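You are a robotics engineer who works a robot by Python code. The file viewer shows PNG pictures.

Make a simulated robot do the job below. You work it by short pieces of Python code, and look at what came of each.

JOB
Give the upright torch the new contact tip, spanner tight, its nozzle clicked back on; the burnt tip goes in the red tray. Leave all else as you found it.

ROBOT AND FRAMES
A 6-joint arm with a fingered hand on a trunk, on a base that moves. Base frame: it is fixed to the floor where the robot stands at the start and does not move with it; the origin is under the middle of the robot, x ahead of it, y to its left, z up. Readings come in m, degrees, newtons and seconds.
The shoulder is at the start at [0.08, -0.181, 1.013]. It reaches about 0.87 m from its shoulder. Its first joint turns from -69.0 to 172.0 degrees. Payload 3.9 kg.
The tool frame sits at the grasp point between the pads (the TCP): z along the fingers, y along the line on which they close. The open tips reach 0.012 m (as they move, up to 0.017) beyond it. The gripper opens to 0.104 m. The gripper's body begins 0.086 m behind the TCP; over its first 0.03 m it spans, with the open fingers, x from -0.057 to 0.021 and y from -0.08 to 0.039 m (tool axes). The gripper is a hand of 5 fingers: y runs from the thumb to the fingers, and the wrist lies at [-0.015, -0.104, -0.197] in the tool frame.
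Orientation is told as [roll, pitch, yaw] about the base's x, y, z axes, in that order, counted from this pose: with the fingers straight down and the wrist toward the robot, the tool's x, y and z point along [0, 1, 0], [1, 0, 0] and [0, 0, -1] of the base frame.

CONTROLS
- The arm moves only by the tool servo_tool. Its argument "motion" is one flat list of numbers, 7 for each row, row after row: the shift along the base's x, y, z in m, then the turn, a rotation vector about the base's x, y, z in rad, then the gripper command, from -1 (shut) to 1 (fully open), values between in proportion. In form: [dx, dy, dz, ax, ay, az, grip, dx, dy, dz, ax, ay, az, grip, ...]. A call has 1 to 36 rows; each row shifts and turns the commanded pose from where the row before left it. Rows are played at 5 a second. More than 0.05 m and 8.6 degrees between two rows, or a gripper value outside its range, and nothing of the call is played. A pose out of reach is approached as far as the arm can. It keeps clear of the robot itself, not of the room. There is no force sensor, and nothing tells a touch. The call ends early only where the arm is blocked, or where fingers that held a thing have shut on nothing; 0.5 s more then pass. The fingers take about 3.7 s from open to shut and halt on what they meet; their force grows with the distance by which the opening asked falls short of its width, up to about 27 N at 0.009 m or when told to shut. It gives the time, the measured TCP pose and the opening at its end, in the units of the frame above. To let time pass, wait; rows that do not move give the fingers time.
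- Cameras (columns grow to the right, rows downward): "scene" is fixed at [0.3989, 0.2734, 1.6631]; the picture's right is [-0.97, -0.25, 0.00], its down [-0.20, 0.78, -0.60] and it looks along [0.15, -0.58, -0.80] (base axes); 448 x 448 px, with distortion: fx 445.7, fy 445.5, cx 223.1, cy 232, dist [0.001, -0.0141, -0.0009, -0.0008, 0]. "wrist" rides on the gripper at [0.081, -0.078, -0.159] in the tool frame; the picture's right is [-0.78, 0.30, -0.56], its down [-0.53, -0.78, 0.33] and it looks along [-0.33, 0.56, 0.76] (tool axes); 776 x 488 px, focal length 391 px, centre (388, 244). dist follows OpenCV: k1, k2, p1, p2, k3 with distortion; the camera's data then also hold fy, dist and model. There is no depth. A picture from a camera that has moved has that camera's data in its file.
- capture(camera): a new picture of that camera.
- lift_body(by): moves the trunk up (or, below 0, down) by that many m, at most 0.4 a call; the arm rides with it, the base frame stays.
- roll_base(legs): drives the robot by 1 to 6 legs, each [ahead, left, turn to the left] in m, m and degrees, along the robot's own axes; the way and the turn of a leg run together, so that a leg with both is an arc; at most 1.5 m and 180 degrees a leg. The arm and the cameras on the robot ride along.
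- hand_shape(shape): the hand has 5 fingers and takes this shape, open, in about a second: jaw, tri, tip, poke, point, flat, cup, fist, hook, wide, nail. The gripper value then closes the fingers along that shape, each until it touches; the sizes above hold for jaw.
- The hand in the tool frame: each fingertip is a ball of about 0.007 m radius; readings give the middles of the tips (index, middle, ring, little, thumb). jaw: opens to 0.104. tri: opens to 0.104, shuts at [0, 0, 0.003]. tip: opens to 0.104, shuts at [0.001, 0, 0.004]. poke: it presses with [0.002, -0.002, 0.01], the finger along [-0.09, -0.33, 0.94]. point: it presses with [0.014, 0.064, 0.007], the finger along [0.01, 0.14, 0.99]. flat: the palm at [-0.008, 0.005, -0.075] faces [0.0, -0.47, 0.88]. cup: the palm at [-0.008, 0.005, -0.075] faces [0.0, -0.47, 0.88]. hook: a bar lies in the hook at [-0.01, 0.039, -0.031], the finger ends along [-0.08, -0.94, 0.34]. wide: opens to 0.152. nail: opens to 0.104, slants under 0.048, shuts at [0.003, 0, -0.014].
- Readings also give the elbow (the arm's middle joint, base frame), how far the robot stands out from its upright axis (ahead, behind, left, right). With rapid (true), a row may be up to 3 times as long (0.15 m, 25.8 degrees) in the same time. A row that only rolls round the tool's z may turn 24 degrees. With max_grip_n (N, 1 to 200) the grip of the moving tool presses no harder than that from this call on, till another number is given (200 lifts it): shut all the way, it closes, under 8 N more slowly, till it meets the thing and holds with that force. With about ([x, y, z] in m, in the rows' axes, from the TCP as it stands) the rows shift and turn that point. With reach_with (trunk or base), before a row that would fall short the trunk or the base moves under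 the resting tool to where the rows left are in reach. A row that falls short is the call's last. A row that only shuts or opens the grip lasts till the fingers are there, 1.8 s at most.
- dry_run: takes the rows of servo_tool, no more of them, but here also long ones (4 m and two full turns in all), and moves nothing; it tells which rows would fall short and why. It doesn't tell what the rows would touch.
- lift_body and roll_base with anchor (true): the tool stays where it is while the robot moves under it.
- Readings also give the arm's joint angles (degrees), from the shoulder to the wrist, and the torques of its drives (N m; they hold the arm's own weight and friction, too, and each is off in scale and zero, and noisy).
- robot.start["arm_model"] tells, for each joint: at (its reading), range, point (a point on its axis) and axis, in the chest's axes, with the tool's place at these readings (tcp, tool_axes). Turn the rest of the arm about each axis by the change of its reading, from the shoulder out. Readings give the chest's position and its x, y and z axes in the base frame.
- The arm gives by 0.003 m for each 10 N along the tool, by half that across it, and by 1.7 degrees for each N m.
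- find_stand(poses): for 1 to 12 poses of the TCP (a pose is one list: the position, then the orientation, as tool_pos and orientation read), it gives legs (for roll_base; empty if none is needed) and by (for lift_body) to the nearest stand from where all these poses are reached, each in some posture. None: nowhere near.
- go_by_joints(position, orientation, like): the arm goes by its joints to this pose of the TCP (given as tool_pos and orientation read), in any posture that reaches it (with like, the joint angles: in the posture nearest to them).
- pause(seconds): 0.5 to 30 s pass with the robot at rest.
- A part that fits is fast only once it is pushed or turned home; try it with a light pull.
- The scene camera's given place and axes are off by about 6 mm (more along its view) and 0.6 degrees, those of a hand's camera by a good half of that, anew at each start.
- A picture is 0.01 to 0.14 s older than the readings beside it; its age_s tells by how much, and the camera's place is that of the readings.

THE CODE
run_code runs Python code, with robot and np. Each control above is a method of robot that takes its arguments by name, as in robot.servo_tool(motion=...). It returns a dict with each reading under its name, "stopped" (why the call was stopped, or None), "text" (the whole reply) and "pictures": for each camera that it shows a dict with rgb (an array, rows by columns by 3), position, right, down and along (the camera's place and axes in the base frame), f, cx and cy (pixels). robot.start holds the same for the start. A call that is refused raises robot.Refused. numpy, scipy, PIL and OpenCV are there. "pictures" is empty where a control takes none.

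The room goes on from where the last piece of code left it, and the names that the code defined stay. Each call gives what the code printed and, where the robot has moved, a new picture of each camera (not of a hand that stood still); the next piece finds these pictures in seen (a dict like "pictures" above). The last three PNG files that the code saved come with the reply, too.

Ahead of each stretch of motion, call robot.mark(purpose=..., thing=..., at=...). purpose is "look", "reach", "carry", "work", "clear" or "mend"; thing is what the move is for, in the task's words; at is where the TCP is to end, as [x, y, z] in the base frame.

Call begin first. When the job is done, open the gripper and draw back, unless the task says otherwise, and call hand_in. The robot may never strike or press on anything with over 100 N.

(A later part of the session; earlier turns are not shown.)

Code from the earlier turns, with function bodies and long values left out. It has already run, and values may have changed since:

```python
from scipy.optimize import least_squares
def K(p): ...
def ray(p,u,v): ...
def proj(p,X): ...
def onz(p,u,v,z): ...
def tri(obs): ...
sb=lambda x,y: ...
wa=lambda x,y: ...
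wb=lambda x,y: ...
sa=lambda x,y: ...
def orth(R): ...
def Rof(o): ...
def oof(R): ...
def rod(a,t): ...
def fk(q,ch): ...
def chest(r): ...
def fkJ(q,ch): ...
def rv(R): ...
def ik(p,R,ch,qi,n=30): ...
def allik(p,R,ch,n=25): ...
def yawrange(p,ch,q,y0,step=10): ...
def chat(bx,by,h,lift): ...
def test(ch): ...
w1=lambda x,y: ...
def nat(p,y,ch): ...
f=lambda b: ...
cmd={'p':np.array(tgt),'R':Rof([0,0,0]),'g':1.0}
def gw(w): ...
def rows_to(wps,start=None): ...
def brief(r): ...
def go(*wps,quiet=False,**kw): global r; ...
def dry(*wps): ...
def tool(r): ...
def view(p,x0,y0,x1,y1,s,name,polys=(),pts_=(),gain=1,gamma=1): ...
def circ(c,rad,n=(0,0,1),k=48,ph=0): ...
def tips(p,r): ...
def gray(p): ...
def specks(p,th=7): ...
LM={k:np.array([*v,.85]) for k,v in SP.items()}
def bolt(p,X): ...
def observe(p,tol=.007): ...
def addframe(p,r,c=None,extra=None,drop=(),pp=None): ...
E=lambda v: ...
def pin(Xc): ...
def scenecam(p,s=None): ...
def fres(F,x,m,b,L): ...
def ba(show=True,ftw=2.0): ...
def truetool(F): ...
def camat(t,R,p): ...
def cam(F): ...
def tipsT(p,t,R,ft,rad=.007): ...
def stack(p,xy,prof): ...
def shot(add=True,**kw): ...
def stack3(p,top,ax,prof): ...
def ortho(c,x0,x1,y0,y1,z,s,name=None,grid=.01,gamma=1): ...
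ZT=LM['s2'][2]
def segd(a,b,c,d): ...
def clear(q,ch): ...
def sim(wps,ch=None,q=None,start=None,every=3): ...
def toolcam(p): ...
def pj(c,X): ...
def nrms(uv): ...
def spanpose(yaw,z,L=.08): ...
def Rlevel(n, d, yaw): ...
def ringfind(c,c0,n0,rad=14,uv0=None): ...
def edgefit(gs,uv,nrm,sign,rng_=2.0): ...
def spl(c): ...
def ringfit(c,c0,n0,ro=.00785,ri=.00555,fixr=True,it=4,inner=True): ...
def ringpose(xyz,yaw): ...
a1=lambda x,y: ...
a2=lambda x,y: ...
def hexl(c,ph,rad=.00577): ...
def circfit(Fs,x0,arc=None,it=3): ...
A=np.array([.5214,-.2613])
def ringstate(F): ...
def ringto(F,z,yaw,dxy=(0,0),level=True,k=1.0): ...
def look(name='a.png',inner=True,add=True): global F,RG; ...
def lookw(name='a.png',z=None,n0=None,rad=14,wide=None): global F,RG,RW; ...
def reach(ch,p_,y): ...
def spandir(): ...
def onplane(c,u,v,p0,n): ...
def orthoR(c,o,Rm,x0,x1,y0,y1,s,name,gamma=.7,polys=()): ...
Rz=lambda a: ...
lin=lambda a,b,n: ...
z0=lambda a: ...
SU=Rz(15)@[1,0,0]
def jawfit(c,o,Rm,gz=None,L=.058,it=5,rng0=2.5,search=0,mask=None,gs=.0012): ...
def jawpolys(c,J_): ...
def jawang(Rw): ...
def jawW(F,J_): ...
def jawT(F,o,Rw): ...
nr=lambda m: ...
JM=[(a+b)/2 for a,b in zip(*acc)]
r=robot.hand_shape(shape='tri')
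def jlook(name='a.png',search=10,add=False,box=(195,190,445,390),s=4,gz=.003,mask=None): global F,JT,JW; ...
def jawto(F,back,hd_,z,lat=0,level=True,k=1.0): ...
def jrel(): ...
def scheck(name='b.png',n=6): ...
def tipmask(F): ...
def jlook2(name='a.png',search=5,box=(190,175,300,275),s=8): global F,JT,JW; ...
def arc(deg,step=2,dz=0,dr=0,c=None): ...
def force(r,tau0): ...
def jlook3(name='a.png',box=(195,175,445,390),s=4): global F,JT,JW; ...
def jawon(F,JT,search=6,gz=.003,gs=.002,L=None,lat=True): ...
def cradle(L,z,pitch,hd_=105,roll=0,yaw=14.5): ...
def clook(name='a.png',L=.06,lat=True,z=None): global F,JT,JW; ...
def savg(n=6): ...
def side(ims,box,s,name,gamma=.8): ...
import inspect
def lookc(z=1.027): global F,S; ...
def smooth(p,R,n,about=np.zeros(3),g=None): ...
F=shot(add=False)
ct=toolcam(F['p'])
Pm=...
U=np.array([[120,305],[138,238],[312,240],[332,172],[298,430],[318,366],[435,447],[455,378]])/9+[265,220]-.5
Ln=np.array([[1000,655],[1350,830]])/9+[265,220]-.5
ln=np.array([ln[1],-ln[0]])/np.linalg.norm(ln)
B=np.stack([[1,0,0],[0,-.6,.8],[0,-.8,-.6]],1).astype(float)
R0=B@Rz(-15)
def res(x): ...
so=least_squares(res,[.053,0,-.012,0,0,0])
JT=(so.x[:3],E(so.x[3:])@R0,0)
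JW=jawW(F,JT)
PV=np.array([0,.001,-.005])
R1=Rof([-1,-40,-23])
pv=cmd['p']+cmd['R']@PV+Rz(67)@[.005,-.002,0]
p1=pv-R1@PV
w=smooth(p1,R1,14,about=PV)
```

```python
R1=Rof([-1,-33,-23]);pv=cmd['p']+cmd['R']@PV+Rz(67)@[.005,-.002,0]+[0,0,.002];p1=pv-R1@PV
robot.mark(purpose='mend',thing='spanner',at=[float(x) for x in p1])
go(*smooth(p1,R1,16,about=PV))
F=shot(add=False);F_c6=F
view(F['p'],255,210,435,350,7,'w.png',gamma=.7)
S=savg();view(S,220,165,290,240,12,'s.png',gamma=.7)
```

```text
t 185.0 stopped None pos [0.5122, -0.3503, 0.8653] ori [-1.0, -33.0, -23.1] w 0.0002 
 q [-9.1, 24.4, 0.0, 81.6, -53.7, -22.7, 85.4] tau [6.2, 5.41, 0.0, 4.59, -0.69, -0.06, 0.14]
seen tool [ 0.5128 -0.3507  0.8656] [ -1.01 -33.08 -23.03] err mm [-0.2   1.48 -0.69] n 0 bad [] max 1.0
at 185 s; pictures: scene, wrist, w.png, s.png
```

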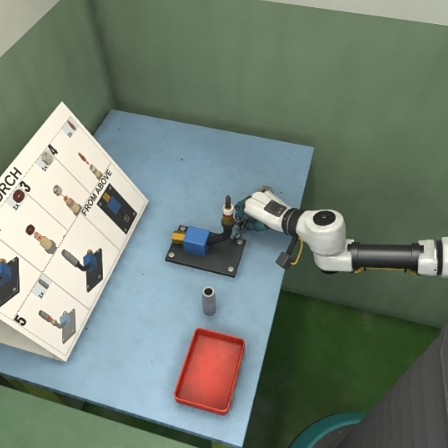

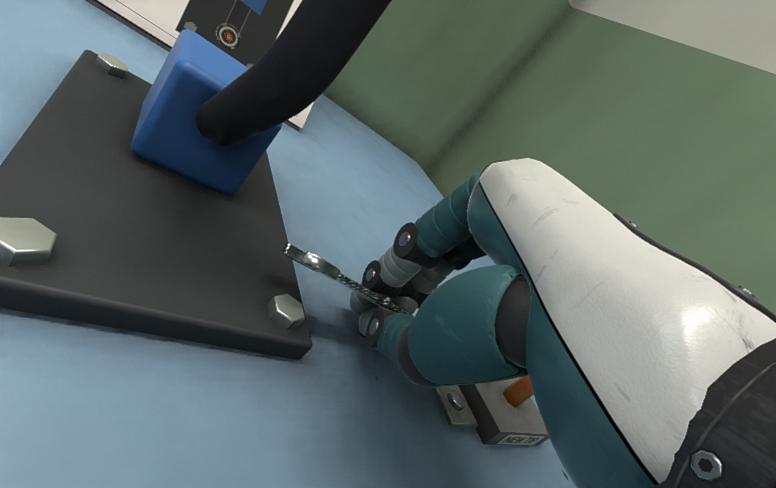

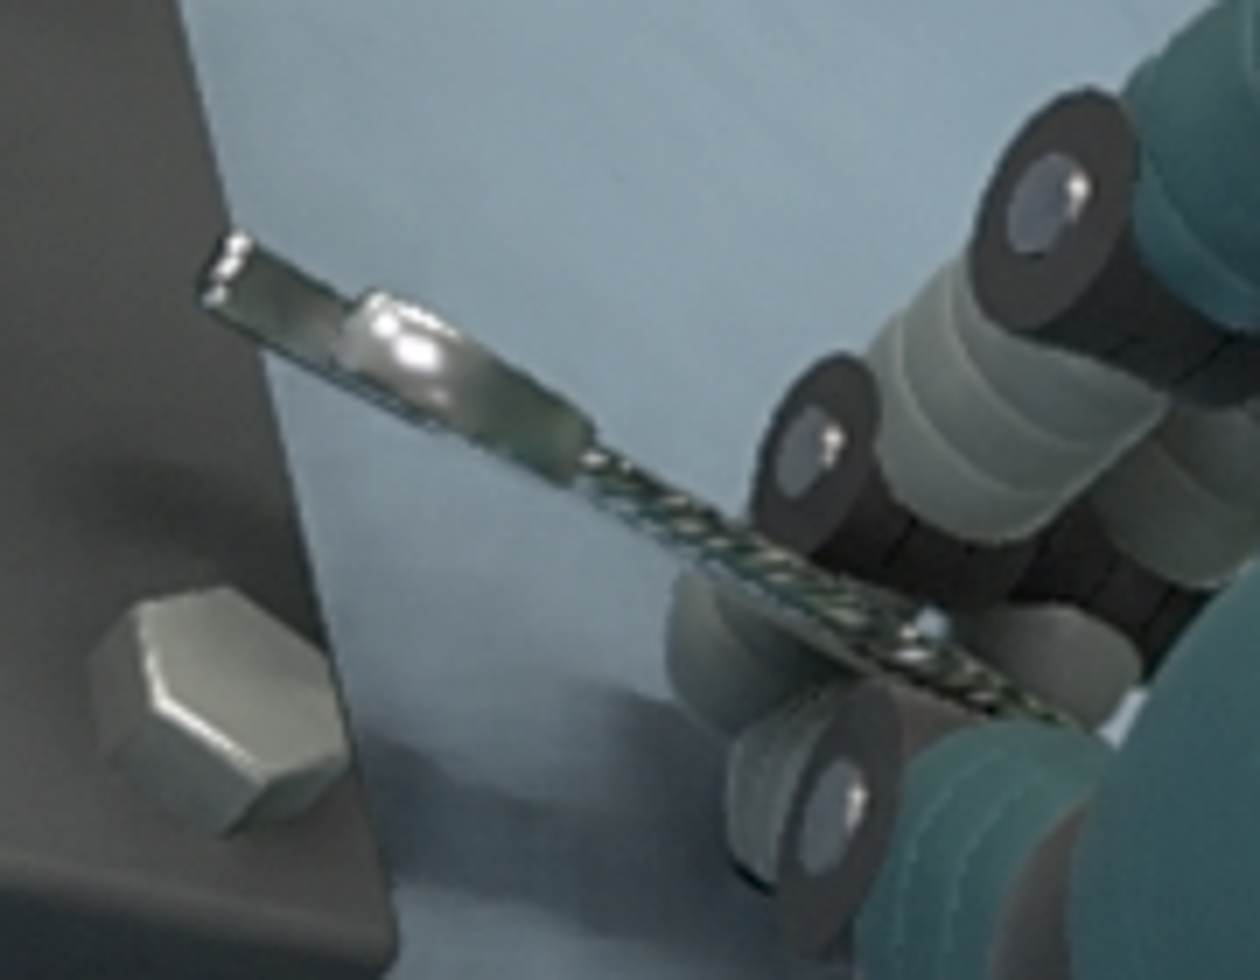

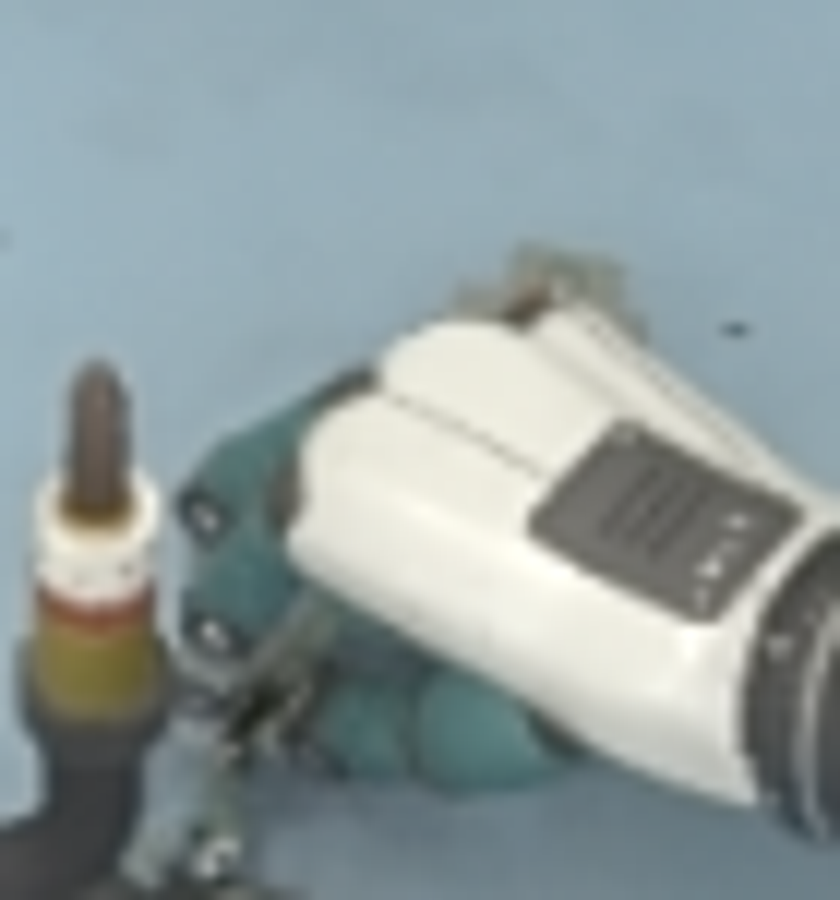

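```python
ct=toolcam(F['p'])
Pm=np.array([[.0085,.0055,0],[.0085,.0055,-.0044],[.0085,-.0055,0],[.0085,-.0055,-.0044]])
U=np.array([[205,295],[235,232],[338,352],[374,292]])/7+[255,210]-.5
Ln=np.array([[600,465],[1010,703]])/7+[255,210]-.5;ln=Ln[1]-Ln[0];ln=np.array([ln[1],-ln[0]])/np.linalg.norm(ln)
B=np.stack([[1,0,0],[0,.37,.93],[0,-.93,.37]],1).astype(float);B/=np.linalg.norm(B,axis=0);R0=B@Rz(-15)
t,R=truetool(F)
def res(x):
    Rm=E(x[3:])@R0;o=x[:3]
    e=[(pj(ct,o+Rm@q)-Ln[0])@ln for q in (np.array([-.0121,-.0091,-.0022]),np.array([-.0434,-.0159,-.0022]))]
    return np.r_[(pj(ct,o+Pm@Rm.T)-U).ravel(),e,((o+Rm@(-.05*SU-[0,0,.0022]))[2]+.009)/.002,((t+R@(o+Rm@(-.1215*SU-[0,0,.0022])))[2]-.869)/.002]
so=least_squares(res,[.048,-.007,-.014,0,0,0]);print(so.fun.round(1))
JT=(so.x[:3],E(so.x[3:])@R0,0);JW=jawW(F,JT);print(JT[0],JW[0],jawang(JW[1]),JW[1][:,2])
for L in (0,.045,.053,.061,.1215): print(L,JT[0]+JT[1]@(-L*SU-[0,0,.0022]),JW[0]+JW[1]@(-L*SU-[0,0,.0022]))
sc=scenecam(S)
view(S,220,175,280,250,12,'s.png',[[proj(sc,x) for x in circ(JW[0]+JW[1]@(-L*SU-[0,0,.0022]),rr,JW[1][:,2])] for L,rr in((0,.011),(.1215,.0078))],gamma=.7)
c=cam(F)
view(c,400,340,570,460,8,'w.png',[pj(c,circ(JW[0]+JW[1]@(-.1215*SU-[0,0,.0022]),.0078,JW[1][:,2])),pj(c,np.array([[.456,-.4085,.8626],[.4955,-.4095,.8626],[.494,-.47,.8626],[.4545,-.469,.8626],[.456,-.4085,.8626]]))],gamma=.7)
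```

```text
[-0.4  0.9  1.1 -0.4 -0.8  1.   0.  -1.3  0.1  0.3 -0.4 -0.9]
[ 0.0466 -0.0095 -0.0212] [ 0.5136 -0.3001  0.8775] shank hd 82.5 jaw hd 95.3 pitch(up) 5.8 roll 33.8 [-0.5431  0.1554 -0.8252]
0 [ 0.0467 -0.0075 -0.0221] [ 0.5148 -0.3004  0.8793]
0.045 [ 0.0038  0.0001 -0.011 ] [ 0.5089 -0.3448  0.8748]
0.053 [-0.0039  0.0015 -0.009 ] [ 0.5079 -0.3527  0.874 ]
0.061 [-0.0115  0.0028 -0.007 ] [ 0.5069 -0.3606  0.8732]
0.1215 [-0.0692  0.013   0.0079] [ 0.499  -0.4203  0.8671]
at 185 s; pictures: s.png, w.png
```

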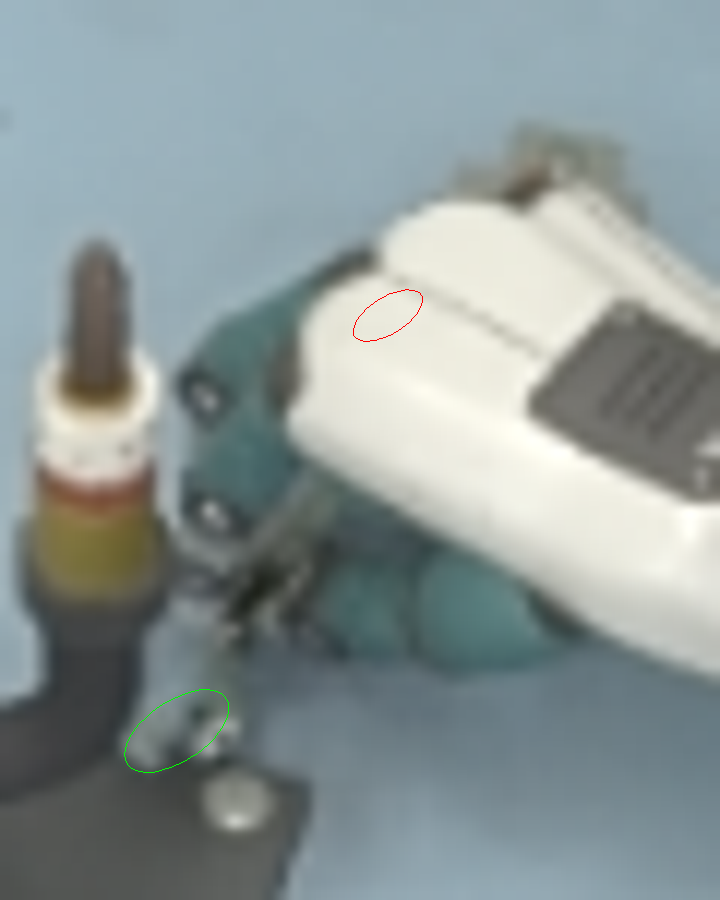

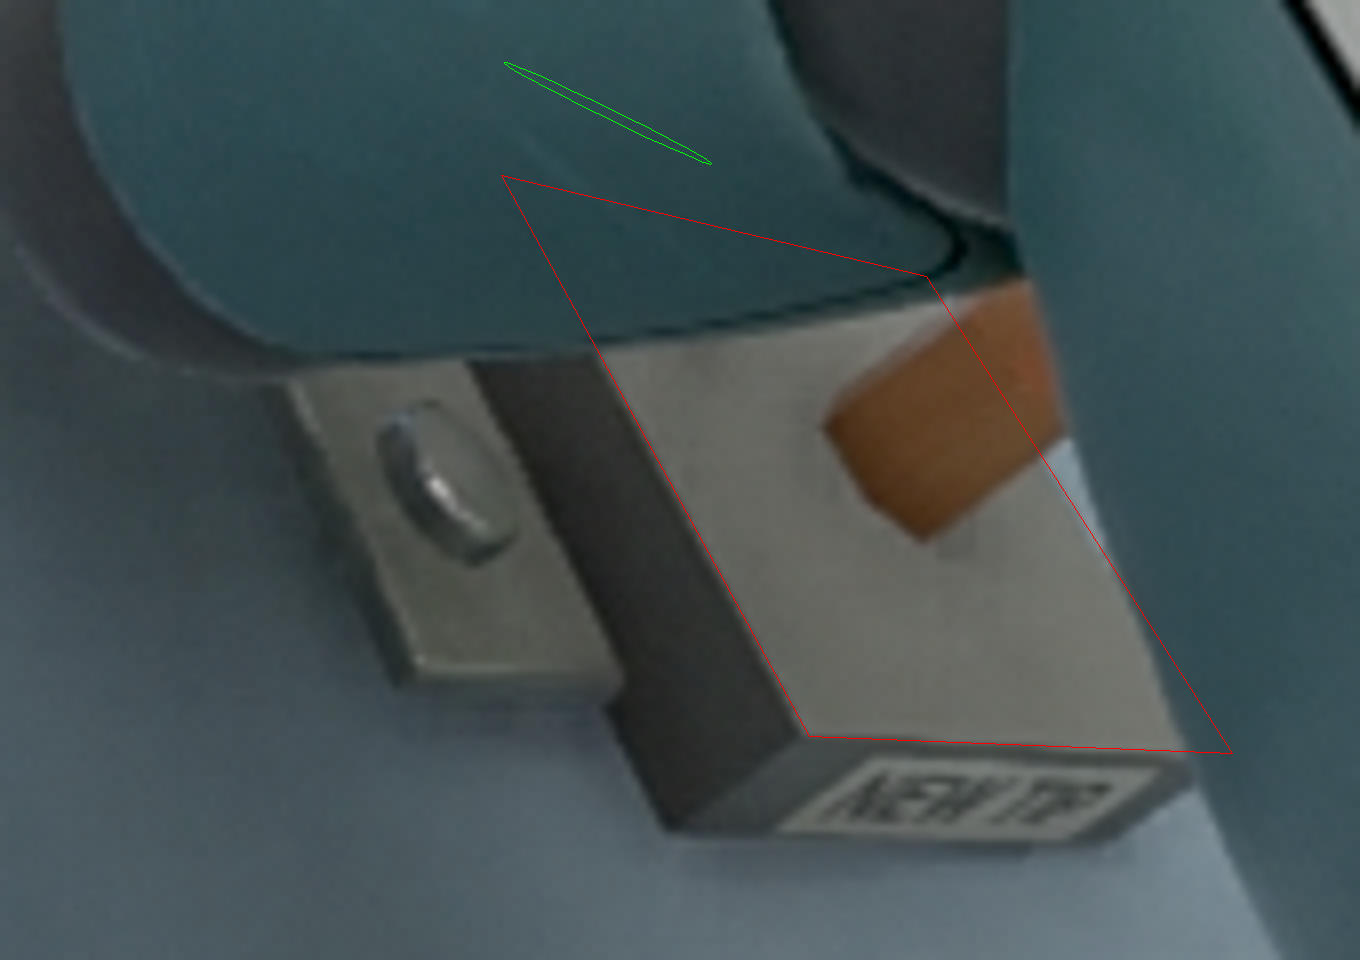

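```python
PV2=np.array([-.001,.001,-.0098])
R1=Rof([-2,-30,-36.5]);pv=cmd['p']+cmd['R']@PV2+[.002,-.001,.003];p1=pv-R1@PV2
w=smooth(p1,R1,10,about=PV2);sim(w,every=5)
robot.mark(purpose='carry',thing='spanner',at=[float(x) for x in p1])
go(*w)
F=shot(add=False);F_c7=F;ct=toolcam(F['p'])
view(F['p'],255,210,435,350,7,'w.png',jawpolys(ct,JT),gamma=.7)
S=savg();sc=scenecam(S);JW=jawW(F,JT)
view(S,220,175,280,250,12,'s.png',[[proj(sc,x) for x in circ(JW[0]+JW[1]@(-L*SU-[0,0,.0022]),rr,JW[1][:,2])] for L,rr in((0,.011),(.1215,.0078))],gamma=.7)
for L in (0,.053,.1215): print(L,JW[0]+JW[1]@(-L*SU-[0,0,.0022]))
```

```text
[ 0.513  -0.3523  0.8663] [ -1. -33. -23.] [ -8.  24.   0.  81. -53. -23.  85.] e 0.0 m 47 sv 0.039 [346, 164, 147, 64, 92]
[ 0.5138 -0.3535  0.868 ] [ -2. -31. -32.] [ -5.  20.   0.  82. -49. -33.  78.] e 0.0 m 42 sv 0.062 [329, 144, 129, 55, 75]
[ 0.5142 -0.3541  0.869 ] [ -2. -30. -36.] [ -3.  18.   0.  82. -49. -39.  77.] e 0.0 m 40 sv 0.074 [318, 134, 119, 49, 66]
t 187.3 stopped None pos [0.5155, -0.3539, 0.87] ori [-2.0, -30.0, -36.3] w 0.0002 
 q [-3.8, 17.6, 0.0, 83.2, -48.7, -39.6, 76.3] tau [8.01, 4.65, -0.11, 5.25, -1.0, 0.13, 0.08]
seen tool [ 0.5153 -0.3542  0.8693] [ -2.05 -30.07 -36.23] err mm [ 1.12 -0.12  0.3 ] n 2 bad [] max 0.6
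0 [ 0.5299 -0.3061  0.8833]
0.053 [ 0.5105 -0.3551  0.878 ]
0.1215 [ 0.4855 -0.4185  0.8712]
at 187 s; pictures: scene, wrist, w.png, s.png
```

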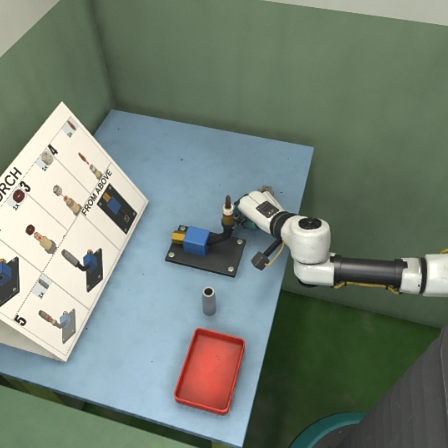

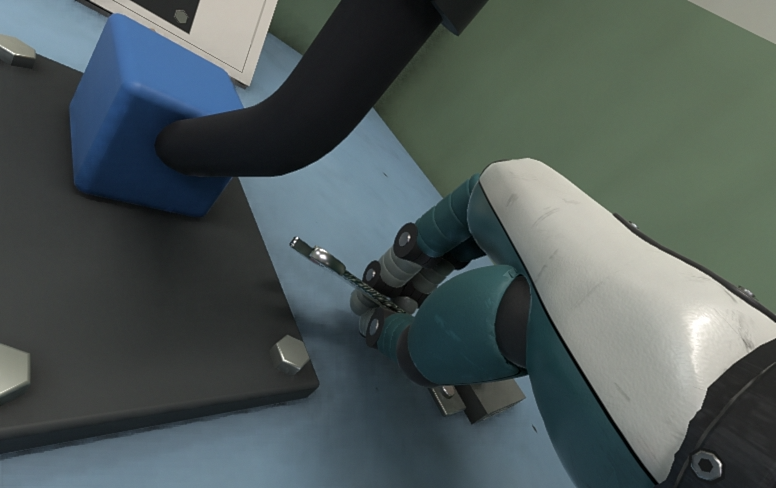

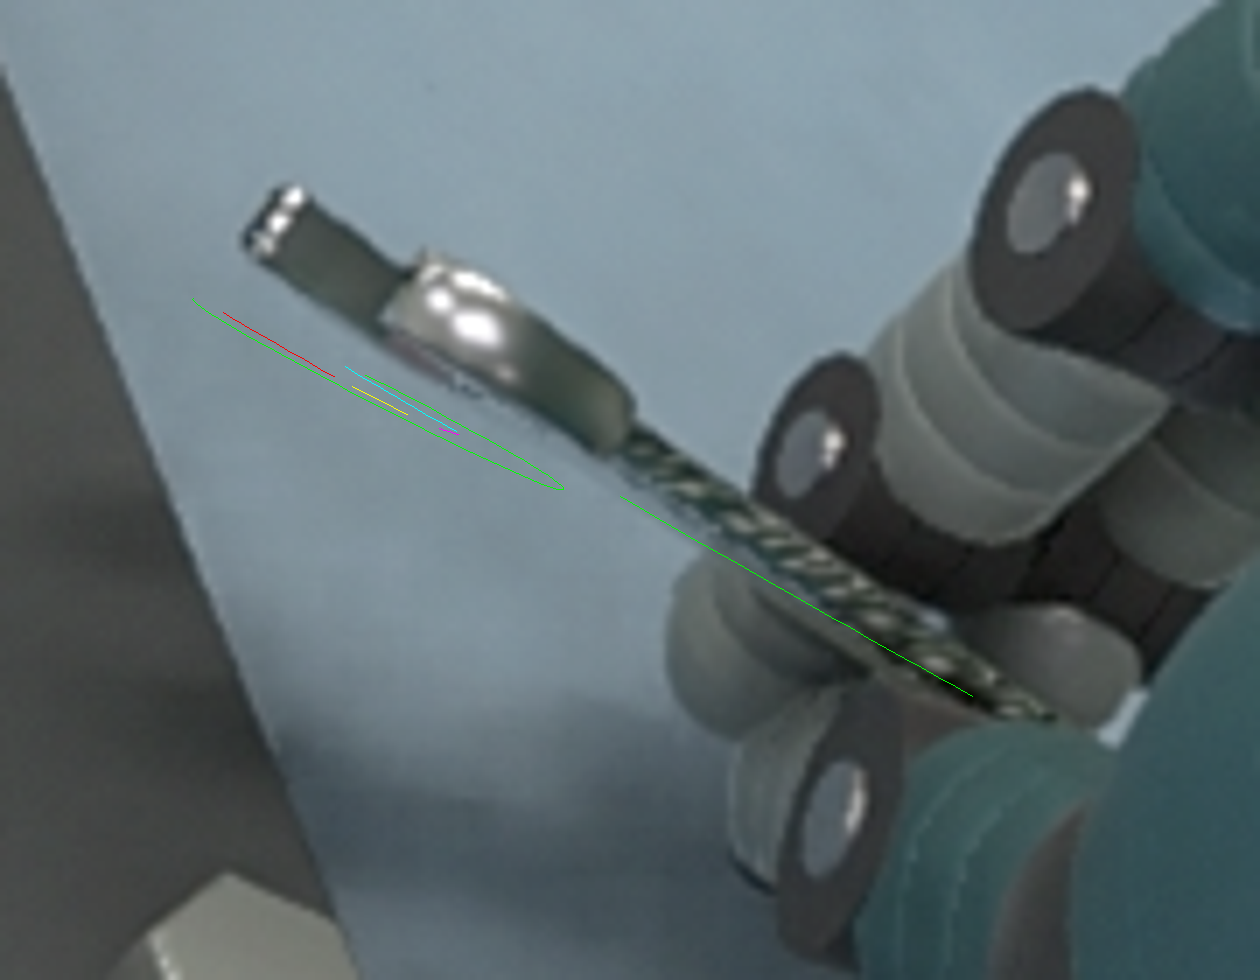

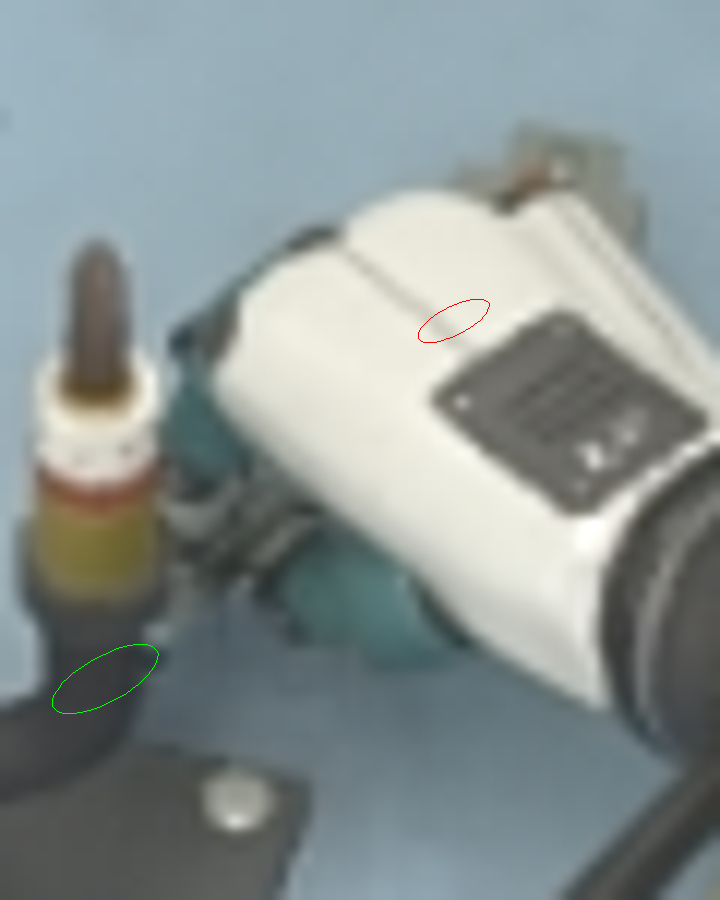

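```python
R1=Rof([-1.5,-12,-29.5]);pv=cmd['p']+cmd['R']@PV2+[.001,.002,0];p1=pv-R1@PV2;p1[2]=.8643
print(p1)
go(*smooth(p1,R1,10,about=PV2),quiet=True)
F=shot(add=False);view(F['p'],255,210,435,350,5,'a.png',gamma=.7)
robot.mark(purpose='clear',thing='spanner',at=[float(x) for x in p1])
u=Rz(-29.5)@[1,0,0]
go(dict(p=p1+.002*u,o=[-1.5,-9,-28],g=gw(.014),gnow=True,n=2),dict(p=p1+.001*u+[0,0,.0008],o=[-1,-3,-24],g=gw(.038),n=6))
F=shot(add=False);F_c8=F
ortho(cam(F),.44,.60,-.47,-.28,.865,5500,'o.png')
```

```text
[ 0.5128 -0.3501  0.8643]
seen tool [ 0.5119 -0.3457  0.8641] [ -1.61 -12.03 -29.62] err mm [-0.95  4.41 -0.24] n 2 bad ['b2'] max 4.7
t 191.9 stopped None pos [0.514, -0.3493, 0.8639] ori [-1.0, -2.9, -24.1] w 0.0408 
 q [4.1, 25.8, 0.0, 90.9, 4.6, -60.3, 32.3] tau [10.02, 6.11, -0.4, 5.27, -1.31, 0.35, 0.08]
seen tool [ 0.513  -0.3464  0.867 ] [ -1.    -2.73 -24.24] err mm [-0.63  4.23  1.86] n 4 bad ['b2'] max 5.0
at 192 s; pictures: scene, wrist, a.png, o.png
```

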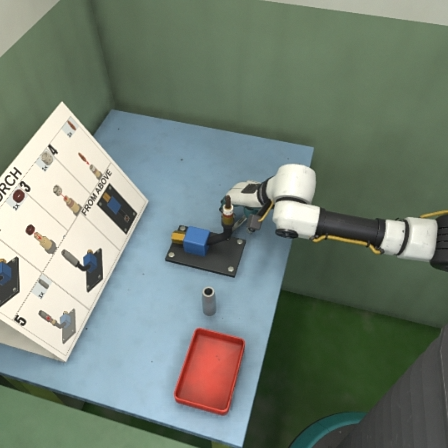

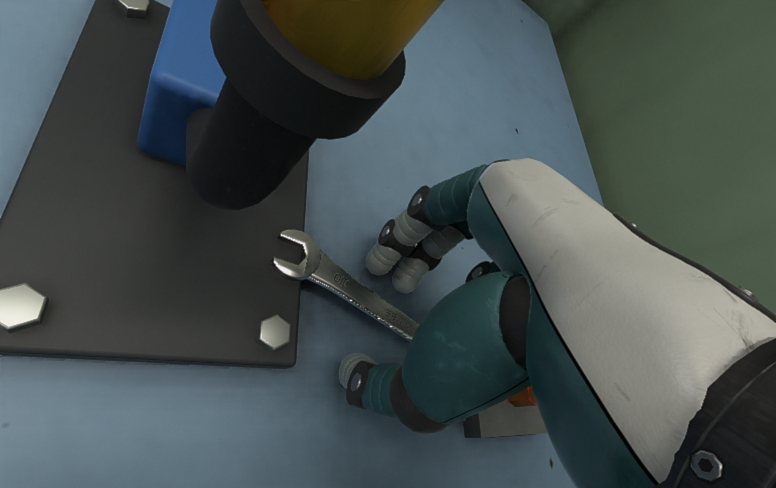

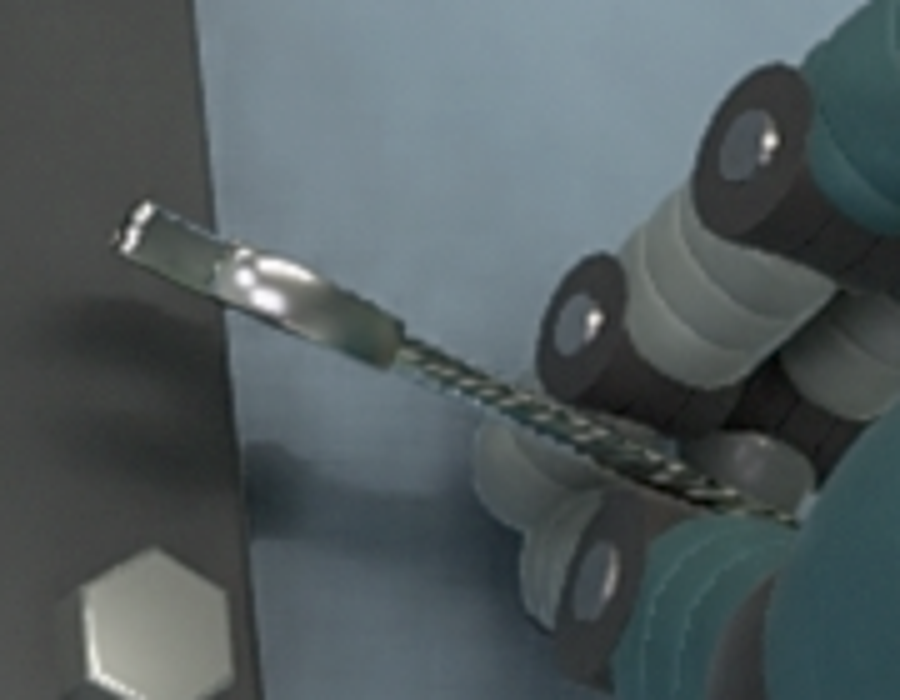

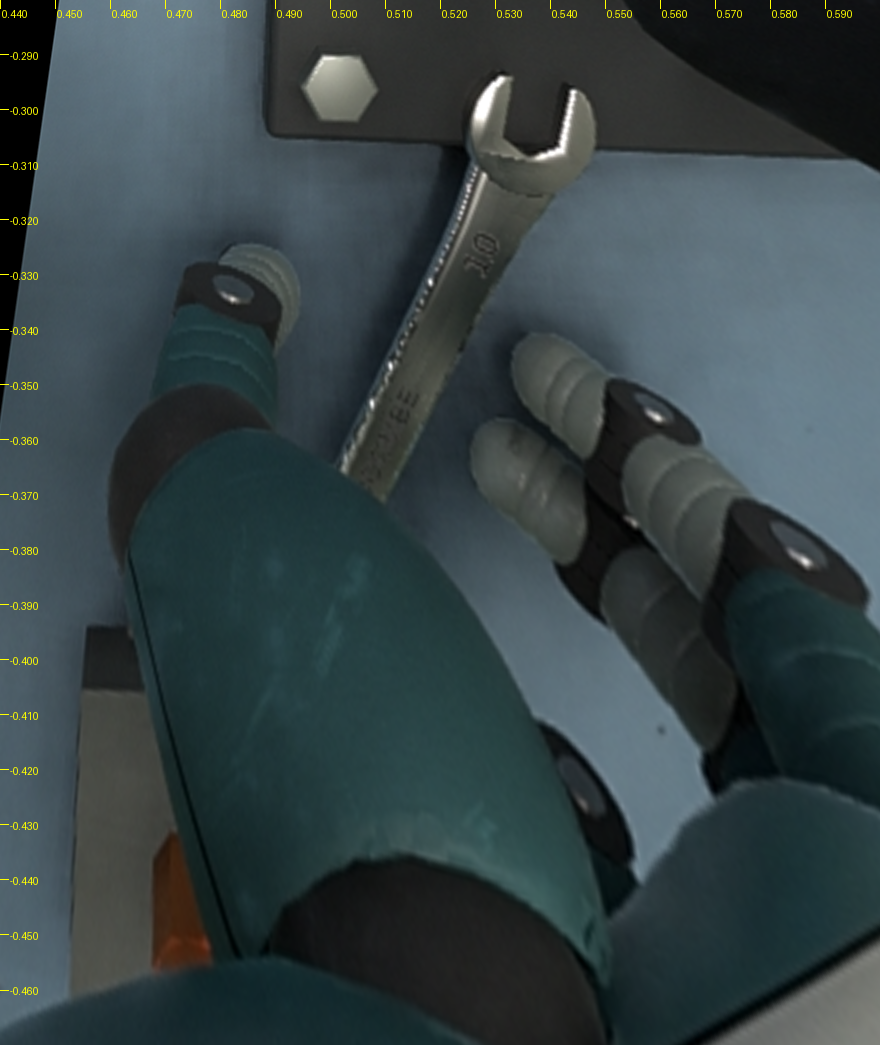

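```python
am=robot.start['arm_model'];print(am)
q=np.array(r['joint angles']);ch=chest(r)
p,R,PP=fk(q,ch);J=fkJ(q,ch)[2]
print('axis7 in tool',R.T@(J[3:,6]/.3),'tcp vel',R.T@J[:3,6])
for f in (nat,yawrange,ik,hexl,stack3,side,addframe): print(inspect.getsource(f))
print(LM)
```

```text
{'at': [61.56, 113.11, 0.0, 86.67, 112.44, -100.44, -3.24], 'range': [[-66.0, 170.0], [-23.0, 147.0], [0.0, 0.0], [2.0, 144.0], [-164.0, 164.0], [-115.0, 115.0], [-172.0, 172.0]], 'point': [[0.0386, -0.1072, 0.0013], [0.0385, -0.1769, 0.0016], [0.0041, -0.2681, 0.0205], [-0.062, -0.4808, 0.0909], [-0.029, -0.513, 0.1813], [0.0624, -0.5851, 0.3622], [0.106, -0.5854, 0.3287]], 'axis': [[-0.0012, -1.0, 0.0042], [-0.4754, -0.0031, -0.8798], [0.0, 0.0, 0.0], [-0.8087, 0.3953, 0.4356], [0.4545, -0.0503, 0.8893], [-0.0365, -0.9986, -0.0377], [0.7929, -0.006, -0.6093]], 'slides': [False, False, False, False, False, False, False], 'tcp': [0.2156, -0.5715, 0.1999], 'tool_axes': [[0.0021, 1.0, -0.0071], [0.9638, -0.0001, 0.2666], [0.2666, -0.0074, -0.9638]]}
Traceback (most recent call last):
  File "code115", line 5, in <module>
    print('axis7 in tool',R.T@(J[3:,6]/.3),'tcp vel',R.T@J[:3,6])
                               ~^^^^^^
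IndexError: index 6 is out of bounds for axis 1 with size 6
at 192 s; pictures: none, as the robot has not moved
```

```python
print('axis7 in tool',R.T@(J[3:,5]/.3),'tcp vel',R.T@J[:3,5])
print(LM)
pt=np.array([*A,1.045])
q0,e,m,sv=ik(pt,Rof([0,0,-24]),ch,q)
for sgn in (1,-1):
    qq=q0.copy()
    for y in range(-20,sgn*130,sgn*10):
        qq,e,m,sv=ik(pt,Rof([0,0,y]),ch,qq);print(y,qq.round(0),round(e,4),int(m),round(sv,3))
        if e>.002:break
```

```text
axis7 in tool [-0.      0.6018  0.7987] tcp vel [ 0.0353  0.012  -0.0091]
{'s1': array([ 0.9217, -0.6076,  0.8506]), 's2': array([ 0.7124, -0.5326,  0.8506]), 's3': array([ 0.4873, -0.3499,  0.8506]), 's4': array([ 0.5692, -0.4298,  0.8506]), 's5': array([ 0.5921, -0.4681,  0.8505]), 's6': array([ 0.3997, -0.31  ,  0.8506]), 's7': array([ 0.4367, -0.4799,  0.8506]), 's8': array([ 0.439 , -0.6037,  0.8505]), 's9': array([ 0.7051, -0.1286,  0.8505]), 's10': array([ 0.6884, -0.1732,  0.8506]), 's11': array([ 0.7545, -0.0253,  0.8506]), 's12': array([ 0.619 , -0.0516,  0.8506]), 's13': array([ 0.4732, -0.2223,  0.8506]), 's14': array([0.6047, 0.0073, 0.8505]), 's15': array([ 0.4961, -0.1127,  0.8506]), 's16': array([ 0.4633, -0.1211,  0.8506]), 's17': array([0.8241, 0.0043, 0.8506]), 'b1': array([ 0.5049, -0.2223,  0.8653]), 'b2': array([ 0.5021, -0.298 ,  0.8652]), 'b3': array([ 0.6379, -0.3031,  0.8652]), 'b4': array([ 0.6406, -0.2271,  0.8653]), 'noz': array([ 0.5212, -0.2611,  1.0567])}
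-20 [ -23.  -74.    0.  139. -104.  -96.   56.] 0.0 -50 0.091
-10 [-25. -69.   0. 140. -94. -93.  51.] 0.0 -45 0.085
0 [-26. -63.   0. 141. -83. -89.  46.] 0.0 -40 0.081
10 [-26. -58.   0. 140. -73. -86.  39.] 0.0 -35 0.079
20 [-26. -55.   0. 138. -64. -84.  30.] 0.0001 -31 0.079
30 [-25. -52.   0. 135. -55. -83.  21.] 0.0001 -29 0.08
40 [-22. -52.   0. 132. -48. -85.  10.] 0.0001 -28 0.083
50 [-19. -52.   0. 127. -42. -89.  -1.] 0.0001 -29 0.086
60 [-15. -53.   0. 122. -38. -94. -11.] 0.0 -30 0.089
70 [ -11.  -55.    0.  117.  -37. -101.  -22.] 0.0 -32 0.09
80 [  -7.  -58.    0.  112.  -36. -108.  -31.] 0.0 -34 0.088
90 [  -2.  -61.    0.  106.  -38. -115.  -41.] 0.0 -37 0.084
100 [   2.  -64.    0.  101.  -41. -121.  -51.] 0.0 -40 0.077
110 [   5.  -66.    0.   95.  -46. -127.  -62.] 0.0 -43 0.069
120 [   9.  -69.    0.   90.  -52. -132.  -74.] 0.0 -46 0.06
-20 [ -23.  -74.    0.  139. -104.  -96.   56.] 0.0 -50 0.091
-30 [ -21.  -79.    0.  137. -114.  -98.   61.] 0.0 -55 0.099
-40 [ -19.  -83.    0.  134. -123. -100.   66.] 0.0 -59 0.109
-50 [ -17.  -86.    0.  130. -131. -102.   72.] 0.0 -62 0.118
-60 [ -15.  -88.    0.  126. -138. -105.   79.] 0.0 -65 0.129
-70 [ -13.  -90.    0.  122. -143. -107.   87.] 0.0 -66 0.138
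-80 [ -10.  -91.    0.  117. -147. -111.   95.] 0.0 -67 0.145
-90 [  -8.  -91.    0.  112. -149. -114.  103.] 0.0 -68 0.145
-100 [  -5.  -92.    0.  107. -150. -118.  112.] 0.0 -68 0.139
-110 [  -2.  -91.    0.  102. -150. -122.  121.] 0.0 -68 0.131
-120 [   1.  -91.    0.   97. -148. -126.  131.] 0.0 -67 0.122
at 192 s; pictures: none, as the robot has not moved
```

```python
q0=nat(pt,-20,ch)[0]
for sgn in (1,-1):
    qq=q0.copy()
    for y in range(-20,sgn*125,sgn*10):
        qq,e,m,sv=ik(pt,Rof([0,0,y]),ch,qq);print(y,qq.round(0),round(e,4),int(m),round(sv,3),clear(qq,ch))
        if e>.002:break
W=[dict(p=[.505,-.355,.91],o=[0,-3,-24]),dict(p=[.49,-.35,1.0],o=[0,0,-28]),dict(p=[.495,-.32,1.075],o=[0,0,-45]),dict(p=[*A,1.085],o=[0,0,-70])]
sim(W,every=2);dry(*W)
```

```text
-20 [-130.  -55.    0.  170. -188.  -31.  184.] 0.0 -64 0.091 [202, 164, 167, 38, 155]
-10 [-132.  -50.    0.  171. -177.  -28.  180.] 0.0 -65 0.085 [210, 167, 167, 38, 155]
0 [-133.  -44.    0.  172. -167.  -24.  174.] 0.0 -67 0.081 [219, 169, 167, 38, 155]
10 [-134.  -39.    0.  171. -157.  -21.  167.] 0.0 -67 0.079 [227, 171, 167, 38, 155]
20 [-133.  -36.    0.  169. -147.  -18.  159.] 0.0001 -67 0.079 [232, 173, 168, 38, 155]
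30 [-132.  -33.    0.  166. -139.  -18.  149.] 0.0001 -65 0.08 [233, 174, 168, 38, 155]
40 [-129.  -33.    0.  163. -131.  -20.  138.] 0.0001 -63 0.083 [229, 175, 168, 38, 155]
50 [-126.  -33.    0.  158. -126.  -24.  128.] 0.0001 -60 0.086 [219, 175, 168, 38, 155]
60 [-122.  -34.    0.  154. -122.  -29.  117.] 0.0 -56 0.089 [206, 173, 168, 38, 155]
70 [-118.  -37.    0.  148. -120.  -36.  107.] 0.0 -52 0.09 [191, 168, 168, 38, 155]
80 [-114.  -39.    0.  143. -120.  -43.   97.] 0.0 -47 0.088 [174, 161, 168, 38, 155]
90 [-110.  -42.    0.  137. -122.  -49.   87.] 0.0 -43 0.084 [158, 153, 168, 38, 155]
100 [-106.  -45.    0.  132. -125.  -56.   77.] 0.0 -39 0.077 [143, 144, 168, 38, 155]
110 [-102.  -47.    0.  126. -129.  -62.   66.] 0.0 -35 0.069 [131, 135, 168, 38, 155]
120 [ -98.  -50.    0.  121. -136.  -67.   55.] 0.0 -32 0.06 [122, 129, 168, 38, 156]
-20 [-130.  -55.    0.  170. -188.  -31.  184.] 0.0 -64 0.091 [202, 164, 167, 38, 155]
-30 [-129.  -60.    0.  168. -198.  -33.  189.] 0.0 -62 0.099 [197, 162, 166, 38, 155]
-40 [-127.  -64.    0.  165. -207.  -35.  195.] 0.0 -60 0.109 [193, 161, 166, 38, 155]
-50 [-125.  -67.    0.  162. -215.  -37.  201.] 0.0 -58 0.118 [189, 159, 166, 38, 155]
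-60 [-122.  -69.    0.  158. -221.  -40.  208.] 0.0 -57 0.129 [186, 158, 166, 38, 155]
-70 [-120.  -71.    0.  153. -227.  -42.  215.] 0.0 -62 0.138 [181, 155, 166, 38, 155]
-80 [-118.  -72.    0.  148. -231.  -45.  223.] 0.0 -66 0.145 [175, 153, 166, 38, 155]
-90 [-115.  -73.    0.  143. -233.  -49.  232.] 0.0 -68 0.145 [168, 150, 166, 38, 155]
-100 [-112.  -73.    0.  138. -234.  -53.  240.] 0.0 -69 0.139 [160, 146, 166, 38, 155]
-110 [-109.  -72.    0.  133. -233.  -57.  250.] 0.0 -77 0.131 [152, 142, 166, 38, 155]
-120 [-106.  -72.    0.  128. -231.  -61.  260.] 0.0 -87 0.122 [145, 138, 167, 38, 155]
[ 0.5093 -0.3528  0.8876] [ -0.  -3. -24.] [ 16.  41.   0. 181.  58. -64. -16.] e 0.7635 m -37 sv 0.01 [513, 619, 756, 660, 697]
[ 0.505 -0.355  0.91 ] [  0.  -3. -24.] [ 206.  -36.    0.  176.  191.   -9. -156.] e 0.128 m -35 sv 0.026 [309, 161, 154, 51, 117]
[ 0.5013 -0.3538  0.9325] [  0.  -2. -25.] [ 213.  -42.    0.  159.  178.   -3. -164.] e 0.0 m -42 sv 0.104 [273, 95, 95, 65, 41]
[ 0.4938 -0.3513  0.9775] [  0.  -1. -27.] [ 214.  -37.    0.  166.  182.  -12. -160.] e 0.0 m -44 sv 0.083 [271, 120, 120, 66, 72]
[ 0.4912 -0.3425  1.0188] [  0.   0. -32.] [ 219.  -38.    0.  170.  180.  -23. -157.] e 0.0 m -48 sv 0.073 [253, 143, 143, 70, 105]
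[ 0.4937 -0.3275  1.0563] [  0.   0. -41.] [ 227.  -45.    0.  171.  171.  -36. -156.] e 0.0 m -56 sv 0.076 [217, 164, 165, 79, 139]
[ 0.5016 -0.3053  1.0775] [  0.   0. -51.] [ 235.  -56.    0.  167.  155.  -44. -157.] e 0.0 m -65 sv 0.094 [182, 164, 180, 82, 162]
[ 0.5148 -0.276   1.0825] [  0.   0. -64.] [ 242.  -67.    0.  159.  139.  -46. -153.] e 0.0 m -71 sv 0.122 [171, 164, 190, 75, 178]
[ 0.5214 -0.2613  1.085 ] [  0.   0. -70.] [ 244.  -71.    0.  155.  132.  -47. -149.] e 0.0 m -74 sv 0.136 [172, 169, 199, 76, 188]
14 every row is in reach
fingertips at the last pose, as now bent (base frame): [[0.54, -0.282, 1.08], [0.523, -0.288, 1.08], [0.497, -0.262, 1.139], [0.486, -0.265, 1.146], [0.513, -0.234, 1.081]]
at 192 s; pictures: scene, wrist
```

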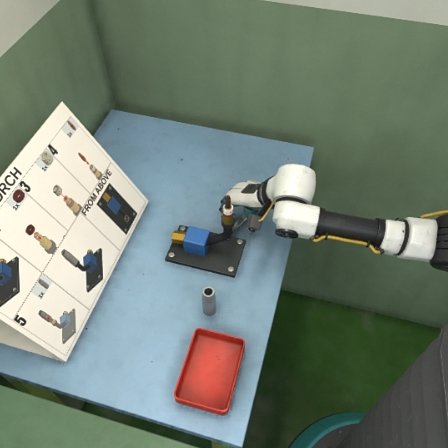

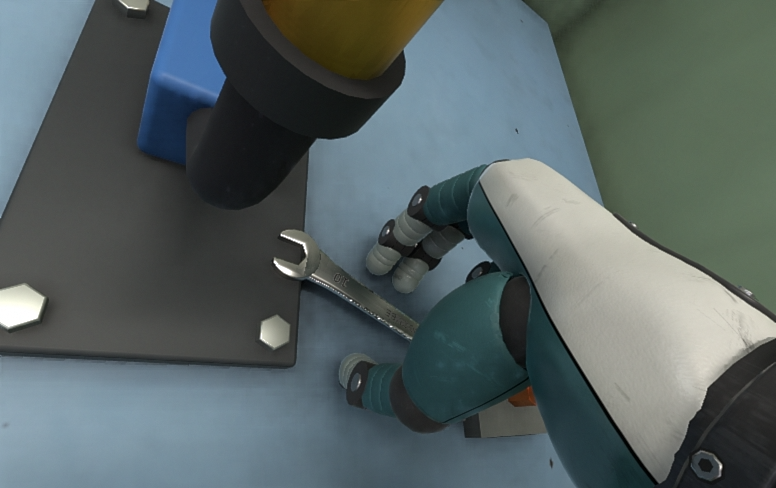

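```python
import types,dis
def gl(code):
    s={i.argval for i in dis.get_instructions(code) if i.opname=='LOAD_GLOBAL'}
    for k in code.co_consts:
        if isinstance(k,types.CodeType): s|=gl(k)
    return s
G_=globals()
for k_,f_ in list(G_.items()):
    if isinstance(f_,types.FunctionType) and f_.__globals__ is G_:
        u_=[n_ for n_ in gl(f_.__code__) if n_ in G_ and not callable(G_[n_]) and not isinstance(G_[n_],types.ModuleType)]
        if u_: print(k_,u_,end='; ')
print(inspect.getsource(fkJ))
```

```text
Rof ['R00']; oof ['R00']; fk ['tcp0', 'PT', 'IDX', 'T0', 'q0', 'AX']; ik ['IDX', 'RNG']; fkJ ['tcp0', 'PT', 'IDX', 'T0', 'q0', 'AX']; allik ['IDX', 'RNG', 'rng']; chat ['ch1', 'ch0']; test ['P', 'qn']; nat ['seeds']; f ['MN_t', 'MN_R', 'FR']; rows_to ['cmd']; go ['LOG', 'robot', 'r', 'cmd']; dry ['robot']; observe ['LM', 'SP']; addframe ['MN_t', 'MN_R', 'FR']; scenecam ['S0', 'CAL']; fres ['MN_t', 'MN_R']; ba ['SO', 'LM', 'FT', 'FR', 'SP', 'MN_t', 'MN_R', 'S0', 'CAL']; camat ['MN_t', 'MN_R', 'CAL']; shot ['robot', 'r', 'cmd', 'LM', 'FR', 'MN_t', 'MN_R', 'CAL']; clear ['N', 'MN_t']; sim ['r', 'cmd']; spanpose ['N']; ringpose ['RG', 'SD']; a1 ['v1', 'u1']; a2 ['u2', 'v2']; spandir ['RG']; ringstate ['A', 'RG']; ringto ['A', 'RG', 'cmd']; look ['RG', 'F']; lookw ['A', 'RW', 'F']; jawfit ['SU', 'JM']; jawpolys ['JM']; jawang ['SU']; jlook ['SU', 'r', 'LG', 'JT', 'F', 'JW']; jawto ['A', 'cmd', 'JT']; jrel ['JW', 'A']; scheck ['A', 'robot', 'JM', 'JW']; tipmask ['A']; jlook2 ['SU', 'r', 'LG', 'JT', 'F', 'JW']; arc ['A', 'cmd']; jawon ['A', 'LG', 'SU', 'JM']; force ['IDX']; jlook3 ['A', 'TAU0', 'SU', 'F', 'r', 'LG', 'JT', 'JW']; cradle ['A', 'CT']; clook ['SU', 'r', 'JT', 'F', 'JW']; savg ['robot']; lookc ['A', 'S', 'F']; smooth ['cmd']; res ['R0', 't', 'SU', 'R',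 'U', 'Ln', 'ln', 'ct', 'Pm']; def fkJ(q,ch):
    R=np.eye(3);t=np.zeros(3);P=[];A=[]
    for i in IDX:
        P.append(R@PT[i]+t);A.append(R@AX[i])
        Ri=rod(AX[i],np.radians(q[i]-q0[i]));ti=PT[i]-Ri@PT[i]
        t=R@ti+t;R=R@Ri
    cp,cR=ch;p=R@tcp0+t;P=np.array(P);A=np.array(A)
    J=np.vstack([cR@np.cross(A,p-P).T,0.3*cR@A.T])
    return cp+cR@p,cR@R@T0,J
at 192 s; pictures: none, as the robot has not moved
```

```python
q0=np.array(am['at']);print(fk(np.array(r['joint angles']),ch)[0],r['tool_pos'])
qs=nat(pt,-20,ch)[0]
for sgn in (1,-1):
    qq=qs.copy()
    for y in range(-20,sgn*125,sgn*10):
        qq,e,m,sv=ik(pt,Rof([0,0,y]),ch,qq);print(y,qq.round(0),round(e,4),int(m),round(sv,3))
        if e>.002:break
sim(W,every=2)
```

```text
[ 0.5127 -0.3468  0.869 ] [0.514, -0.3493, 0.8639]
-20 [ 19.  21.   0. 113.   6. -98.  25.] 0.0 17 0.091
-10 [ 17.  26.   0. 115.  17. -95.  21.] 0.0 20 0.085
0 [ 16.  31.   0. 115.  27. -91.  15.] 0.0 23 0.081
10 [ 16.  36.   0. 114.  37. -88.   8.] 0.0 27 0.079
20 [ 16.  40.   0. 112.  47. -85.  -0.] 0.0001 29 0.079
30 [ 17.  42.   0. 109.  55. -85. -10.] 0.0001 30 0.08
40 [ 20.  43.   0. 106.  63. -87. -21.] 0.0001 28 0.083
50 [ 23.  42.   0. 101.  68. -90. -31.] 0.0001 24 0.086
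60 [ 27.  41.   0.  97.  72. -96. -42.] 0.0 19 0.089
70 [  31.   39.    0.   91.   74. -102.  -52.] 0.0 12 0.09
80 [  35.   37.    0.   86.   74. -109.  -62.] 0.0 5 0.088
90 [  40.   34.    0.   81.   72. -116.  -72.] 0.0 -1 0.084
100 [  44.   31.    0.   75.   69. -123.  -82.] 0.0 -7 0.077
110 [  47.   28.    0.   70.   65. -129.  -93.] 0.0 -13 0.069
120 [  51.   25.    0.   64.   58. -134. -104.] 0.0 -18 0.06
-20 [ 19.  21.   0. 113.   6. -98.  25.] 0.0 17 0.091
-30 [  21.   16.    0.  111.   -4. -100.   30.] 0.0 14 0.099
-40 [  23.   12.    0.  108.  -13. -102.   36.] 0.0 12 0.109
-50 [  25.    9.    0.  105.  -21. -104.   42.] 0.0 10 0.118
-60 [  27.    6.    0.  101.  -27. -106.   49.] 0.0 8 0.129
-70 [  29.    5.    0.   96.  -33. -109.   56.] 0.0 6 0.138
-80 [  32.    4.    0.   91.  -37. -112.   64.] 0.0 2 0.145
-90 [  34.    3.    0.   86.  -39. -116.   73.] 0.0 0 0.145
-100 [  37.    3.    0.   81.  -40. -120.   81.] 0.0 -4 0.139
-110 [  40.    3.    0.   76.  -39. -124.   91.] 0.0 -8 0.131
-120 [  43.    4.    0.   71.  -37. -128.  101.] 0.0 -12 0.122
[ 0.5093 -0.3528  0.8876] [ -0.  -3. -24.] [  3.  29.   0.  94.   8. -63.  33.] e 0.0 m 49 sv 0.125 [269, 79, 79, 60, 30]
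[ 0.5013 -0.3538  0.9325] [  0.  -2. -25.] [  2.  34.   0. 102.  12. -70.  37.] e 0.0 m 41 sv 0.104 [273, 95, 95, 65, 41]
[ 0.4938 -0.3513  0.9775] [  0.  -1. -27.] [  3.  38.   0. 109.  16. -79.  41.] e 0.0 m 35 sv 0.083 [271, 120, 120, 66, 72]
[ 0.4912 -0.3425  1.0188] [  0.   0. -32.] [  8.  38.   0. 113.  14. -90.  44.] e 0.0 m 24 sv 0.073 [253, 143, 143, 70, 105]
[ 0.4937 -0.3275  1.0563] [  0.   0. -41.] [  16.   30.    0.  114.    5. -103.   45.] e 0.0 m 12 sv 0.076 [217, 164, 165, 79, 139]
[ 0.5016 -0.3053  1.0775] [  0.   0. -51.] [  24.   19.    0.  110.  -11. -110.   44.] e 0.0 m 4 sv 0.094 [182, 164, 180, 82, 162]
[ 0.5148 -0.276   1.0825] [  0.   0. -64.] [  31.    9.    0.  102.  -27. -113.   48.] e 0.0 m 2 sv 0.122 [171, 164, 190, 75, 178]
[ 0.5214 -0.2613  1.085 ] [  0.   0. -70.] [  34.    5.    0.   98.  -34. -114.   52.] e 0.0 m 1 sv 0.136 [172, 169, 199, 76, 188]
at 192 s; pictures: none, as the robot has not moved
```

```python
robot.mark(purpose='reach',thing='burnt tip',at=[float(A[0]),float(A[1]),1.0455])
go(dict(p=[.508,-.353,.90],o=[0,-3,-24],n=3),dict(p=[.495,-.35,1.0],o=[0,0,-30],g=gw(.03)),dict(p=[.50,-.315,1.068],o=[0,0,-50],g=gw(.024)),dict(p=[A[0]-.003,A[1]-.008,1.076],o=[0,0,-68]),dict(p=[*A,1.072],o=[0,0,-74],n=2))
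F=shot(drop=['noz']);c=cam(F)
print(r['fingertips'])
TP=[(0,.003),(.0066,.0045),(.0171,.0045)]
def tiplook(F,ph,dz=0,name='w.png'):
    c=cam(F);t,R=truetool(F)
    view(c,300,240,440,380,7,name,stack3(c,[*A,1.0536+dz],[0,0,1],TP[:1])+[pj(c,hexl([*A,1.0235+dz],ph)),pj(c,hexl([*A,1.0365+dz],ph))],pts_=[pj(c,t+R@np.array(F['r']['fingertips'][i])) for i in(0,1,4)],gamma=.6)
tiplook(F,33)
S=savg();S_t0=S;view(S,205,165,290,240,11,'s.png',gamma=.7)
```

```text
t 195.7 stopped None pos [0.5237, -0.2617, 1.0692] ori [0.0, -0.2, -74.0] w 0.0249 
 q [33.0, 3.6, 0.0, 95.7, -36.4, -113.4, 56.3] tau [14.74, 0.56, -0.32, 4.43, -1.26, 0.27, 0.12]
seen tool [ 0.5218 -0.2615  1.0702] [ -0.09  -0.16 -73.98] err mm [ 0.39 -0.23 -1.77] n 8 bad [] max 2.9
[[0.0092, 0.0187, 0.0049], [-0.0094, 0.0195, 0.003], [-0.0251, -0.0073, -0.0564], [-0.035, -0.0081, -0.0619], [-0.0007, -0.0204, 0.0033]]
at 196 s; pictures: scene, wrist, w.png, s.png
```

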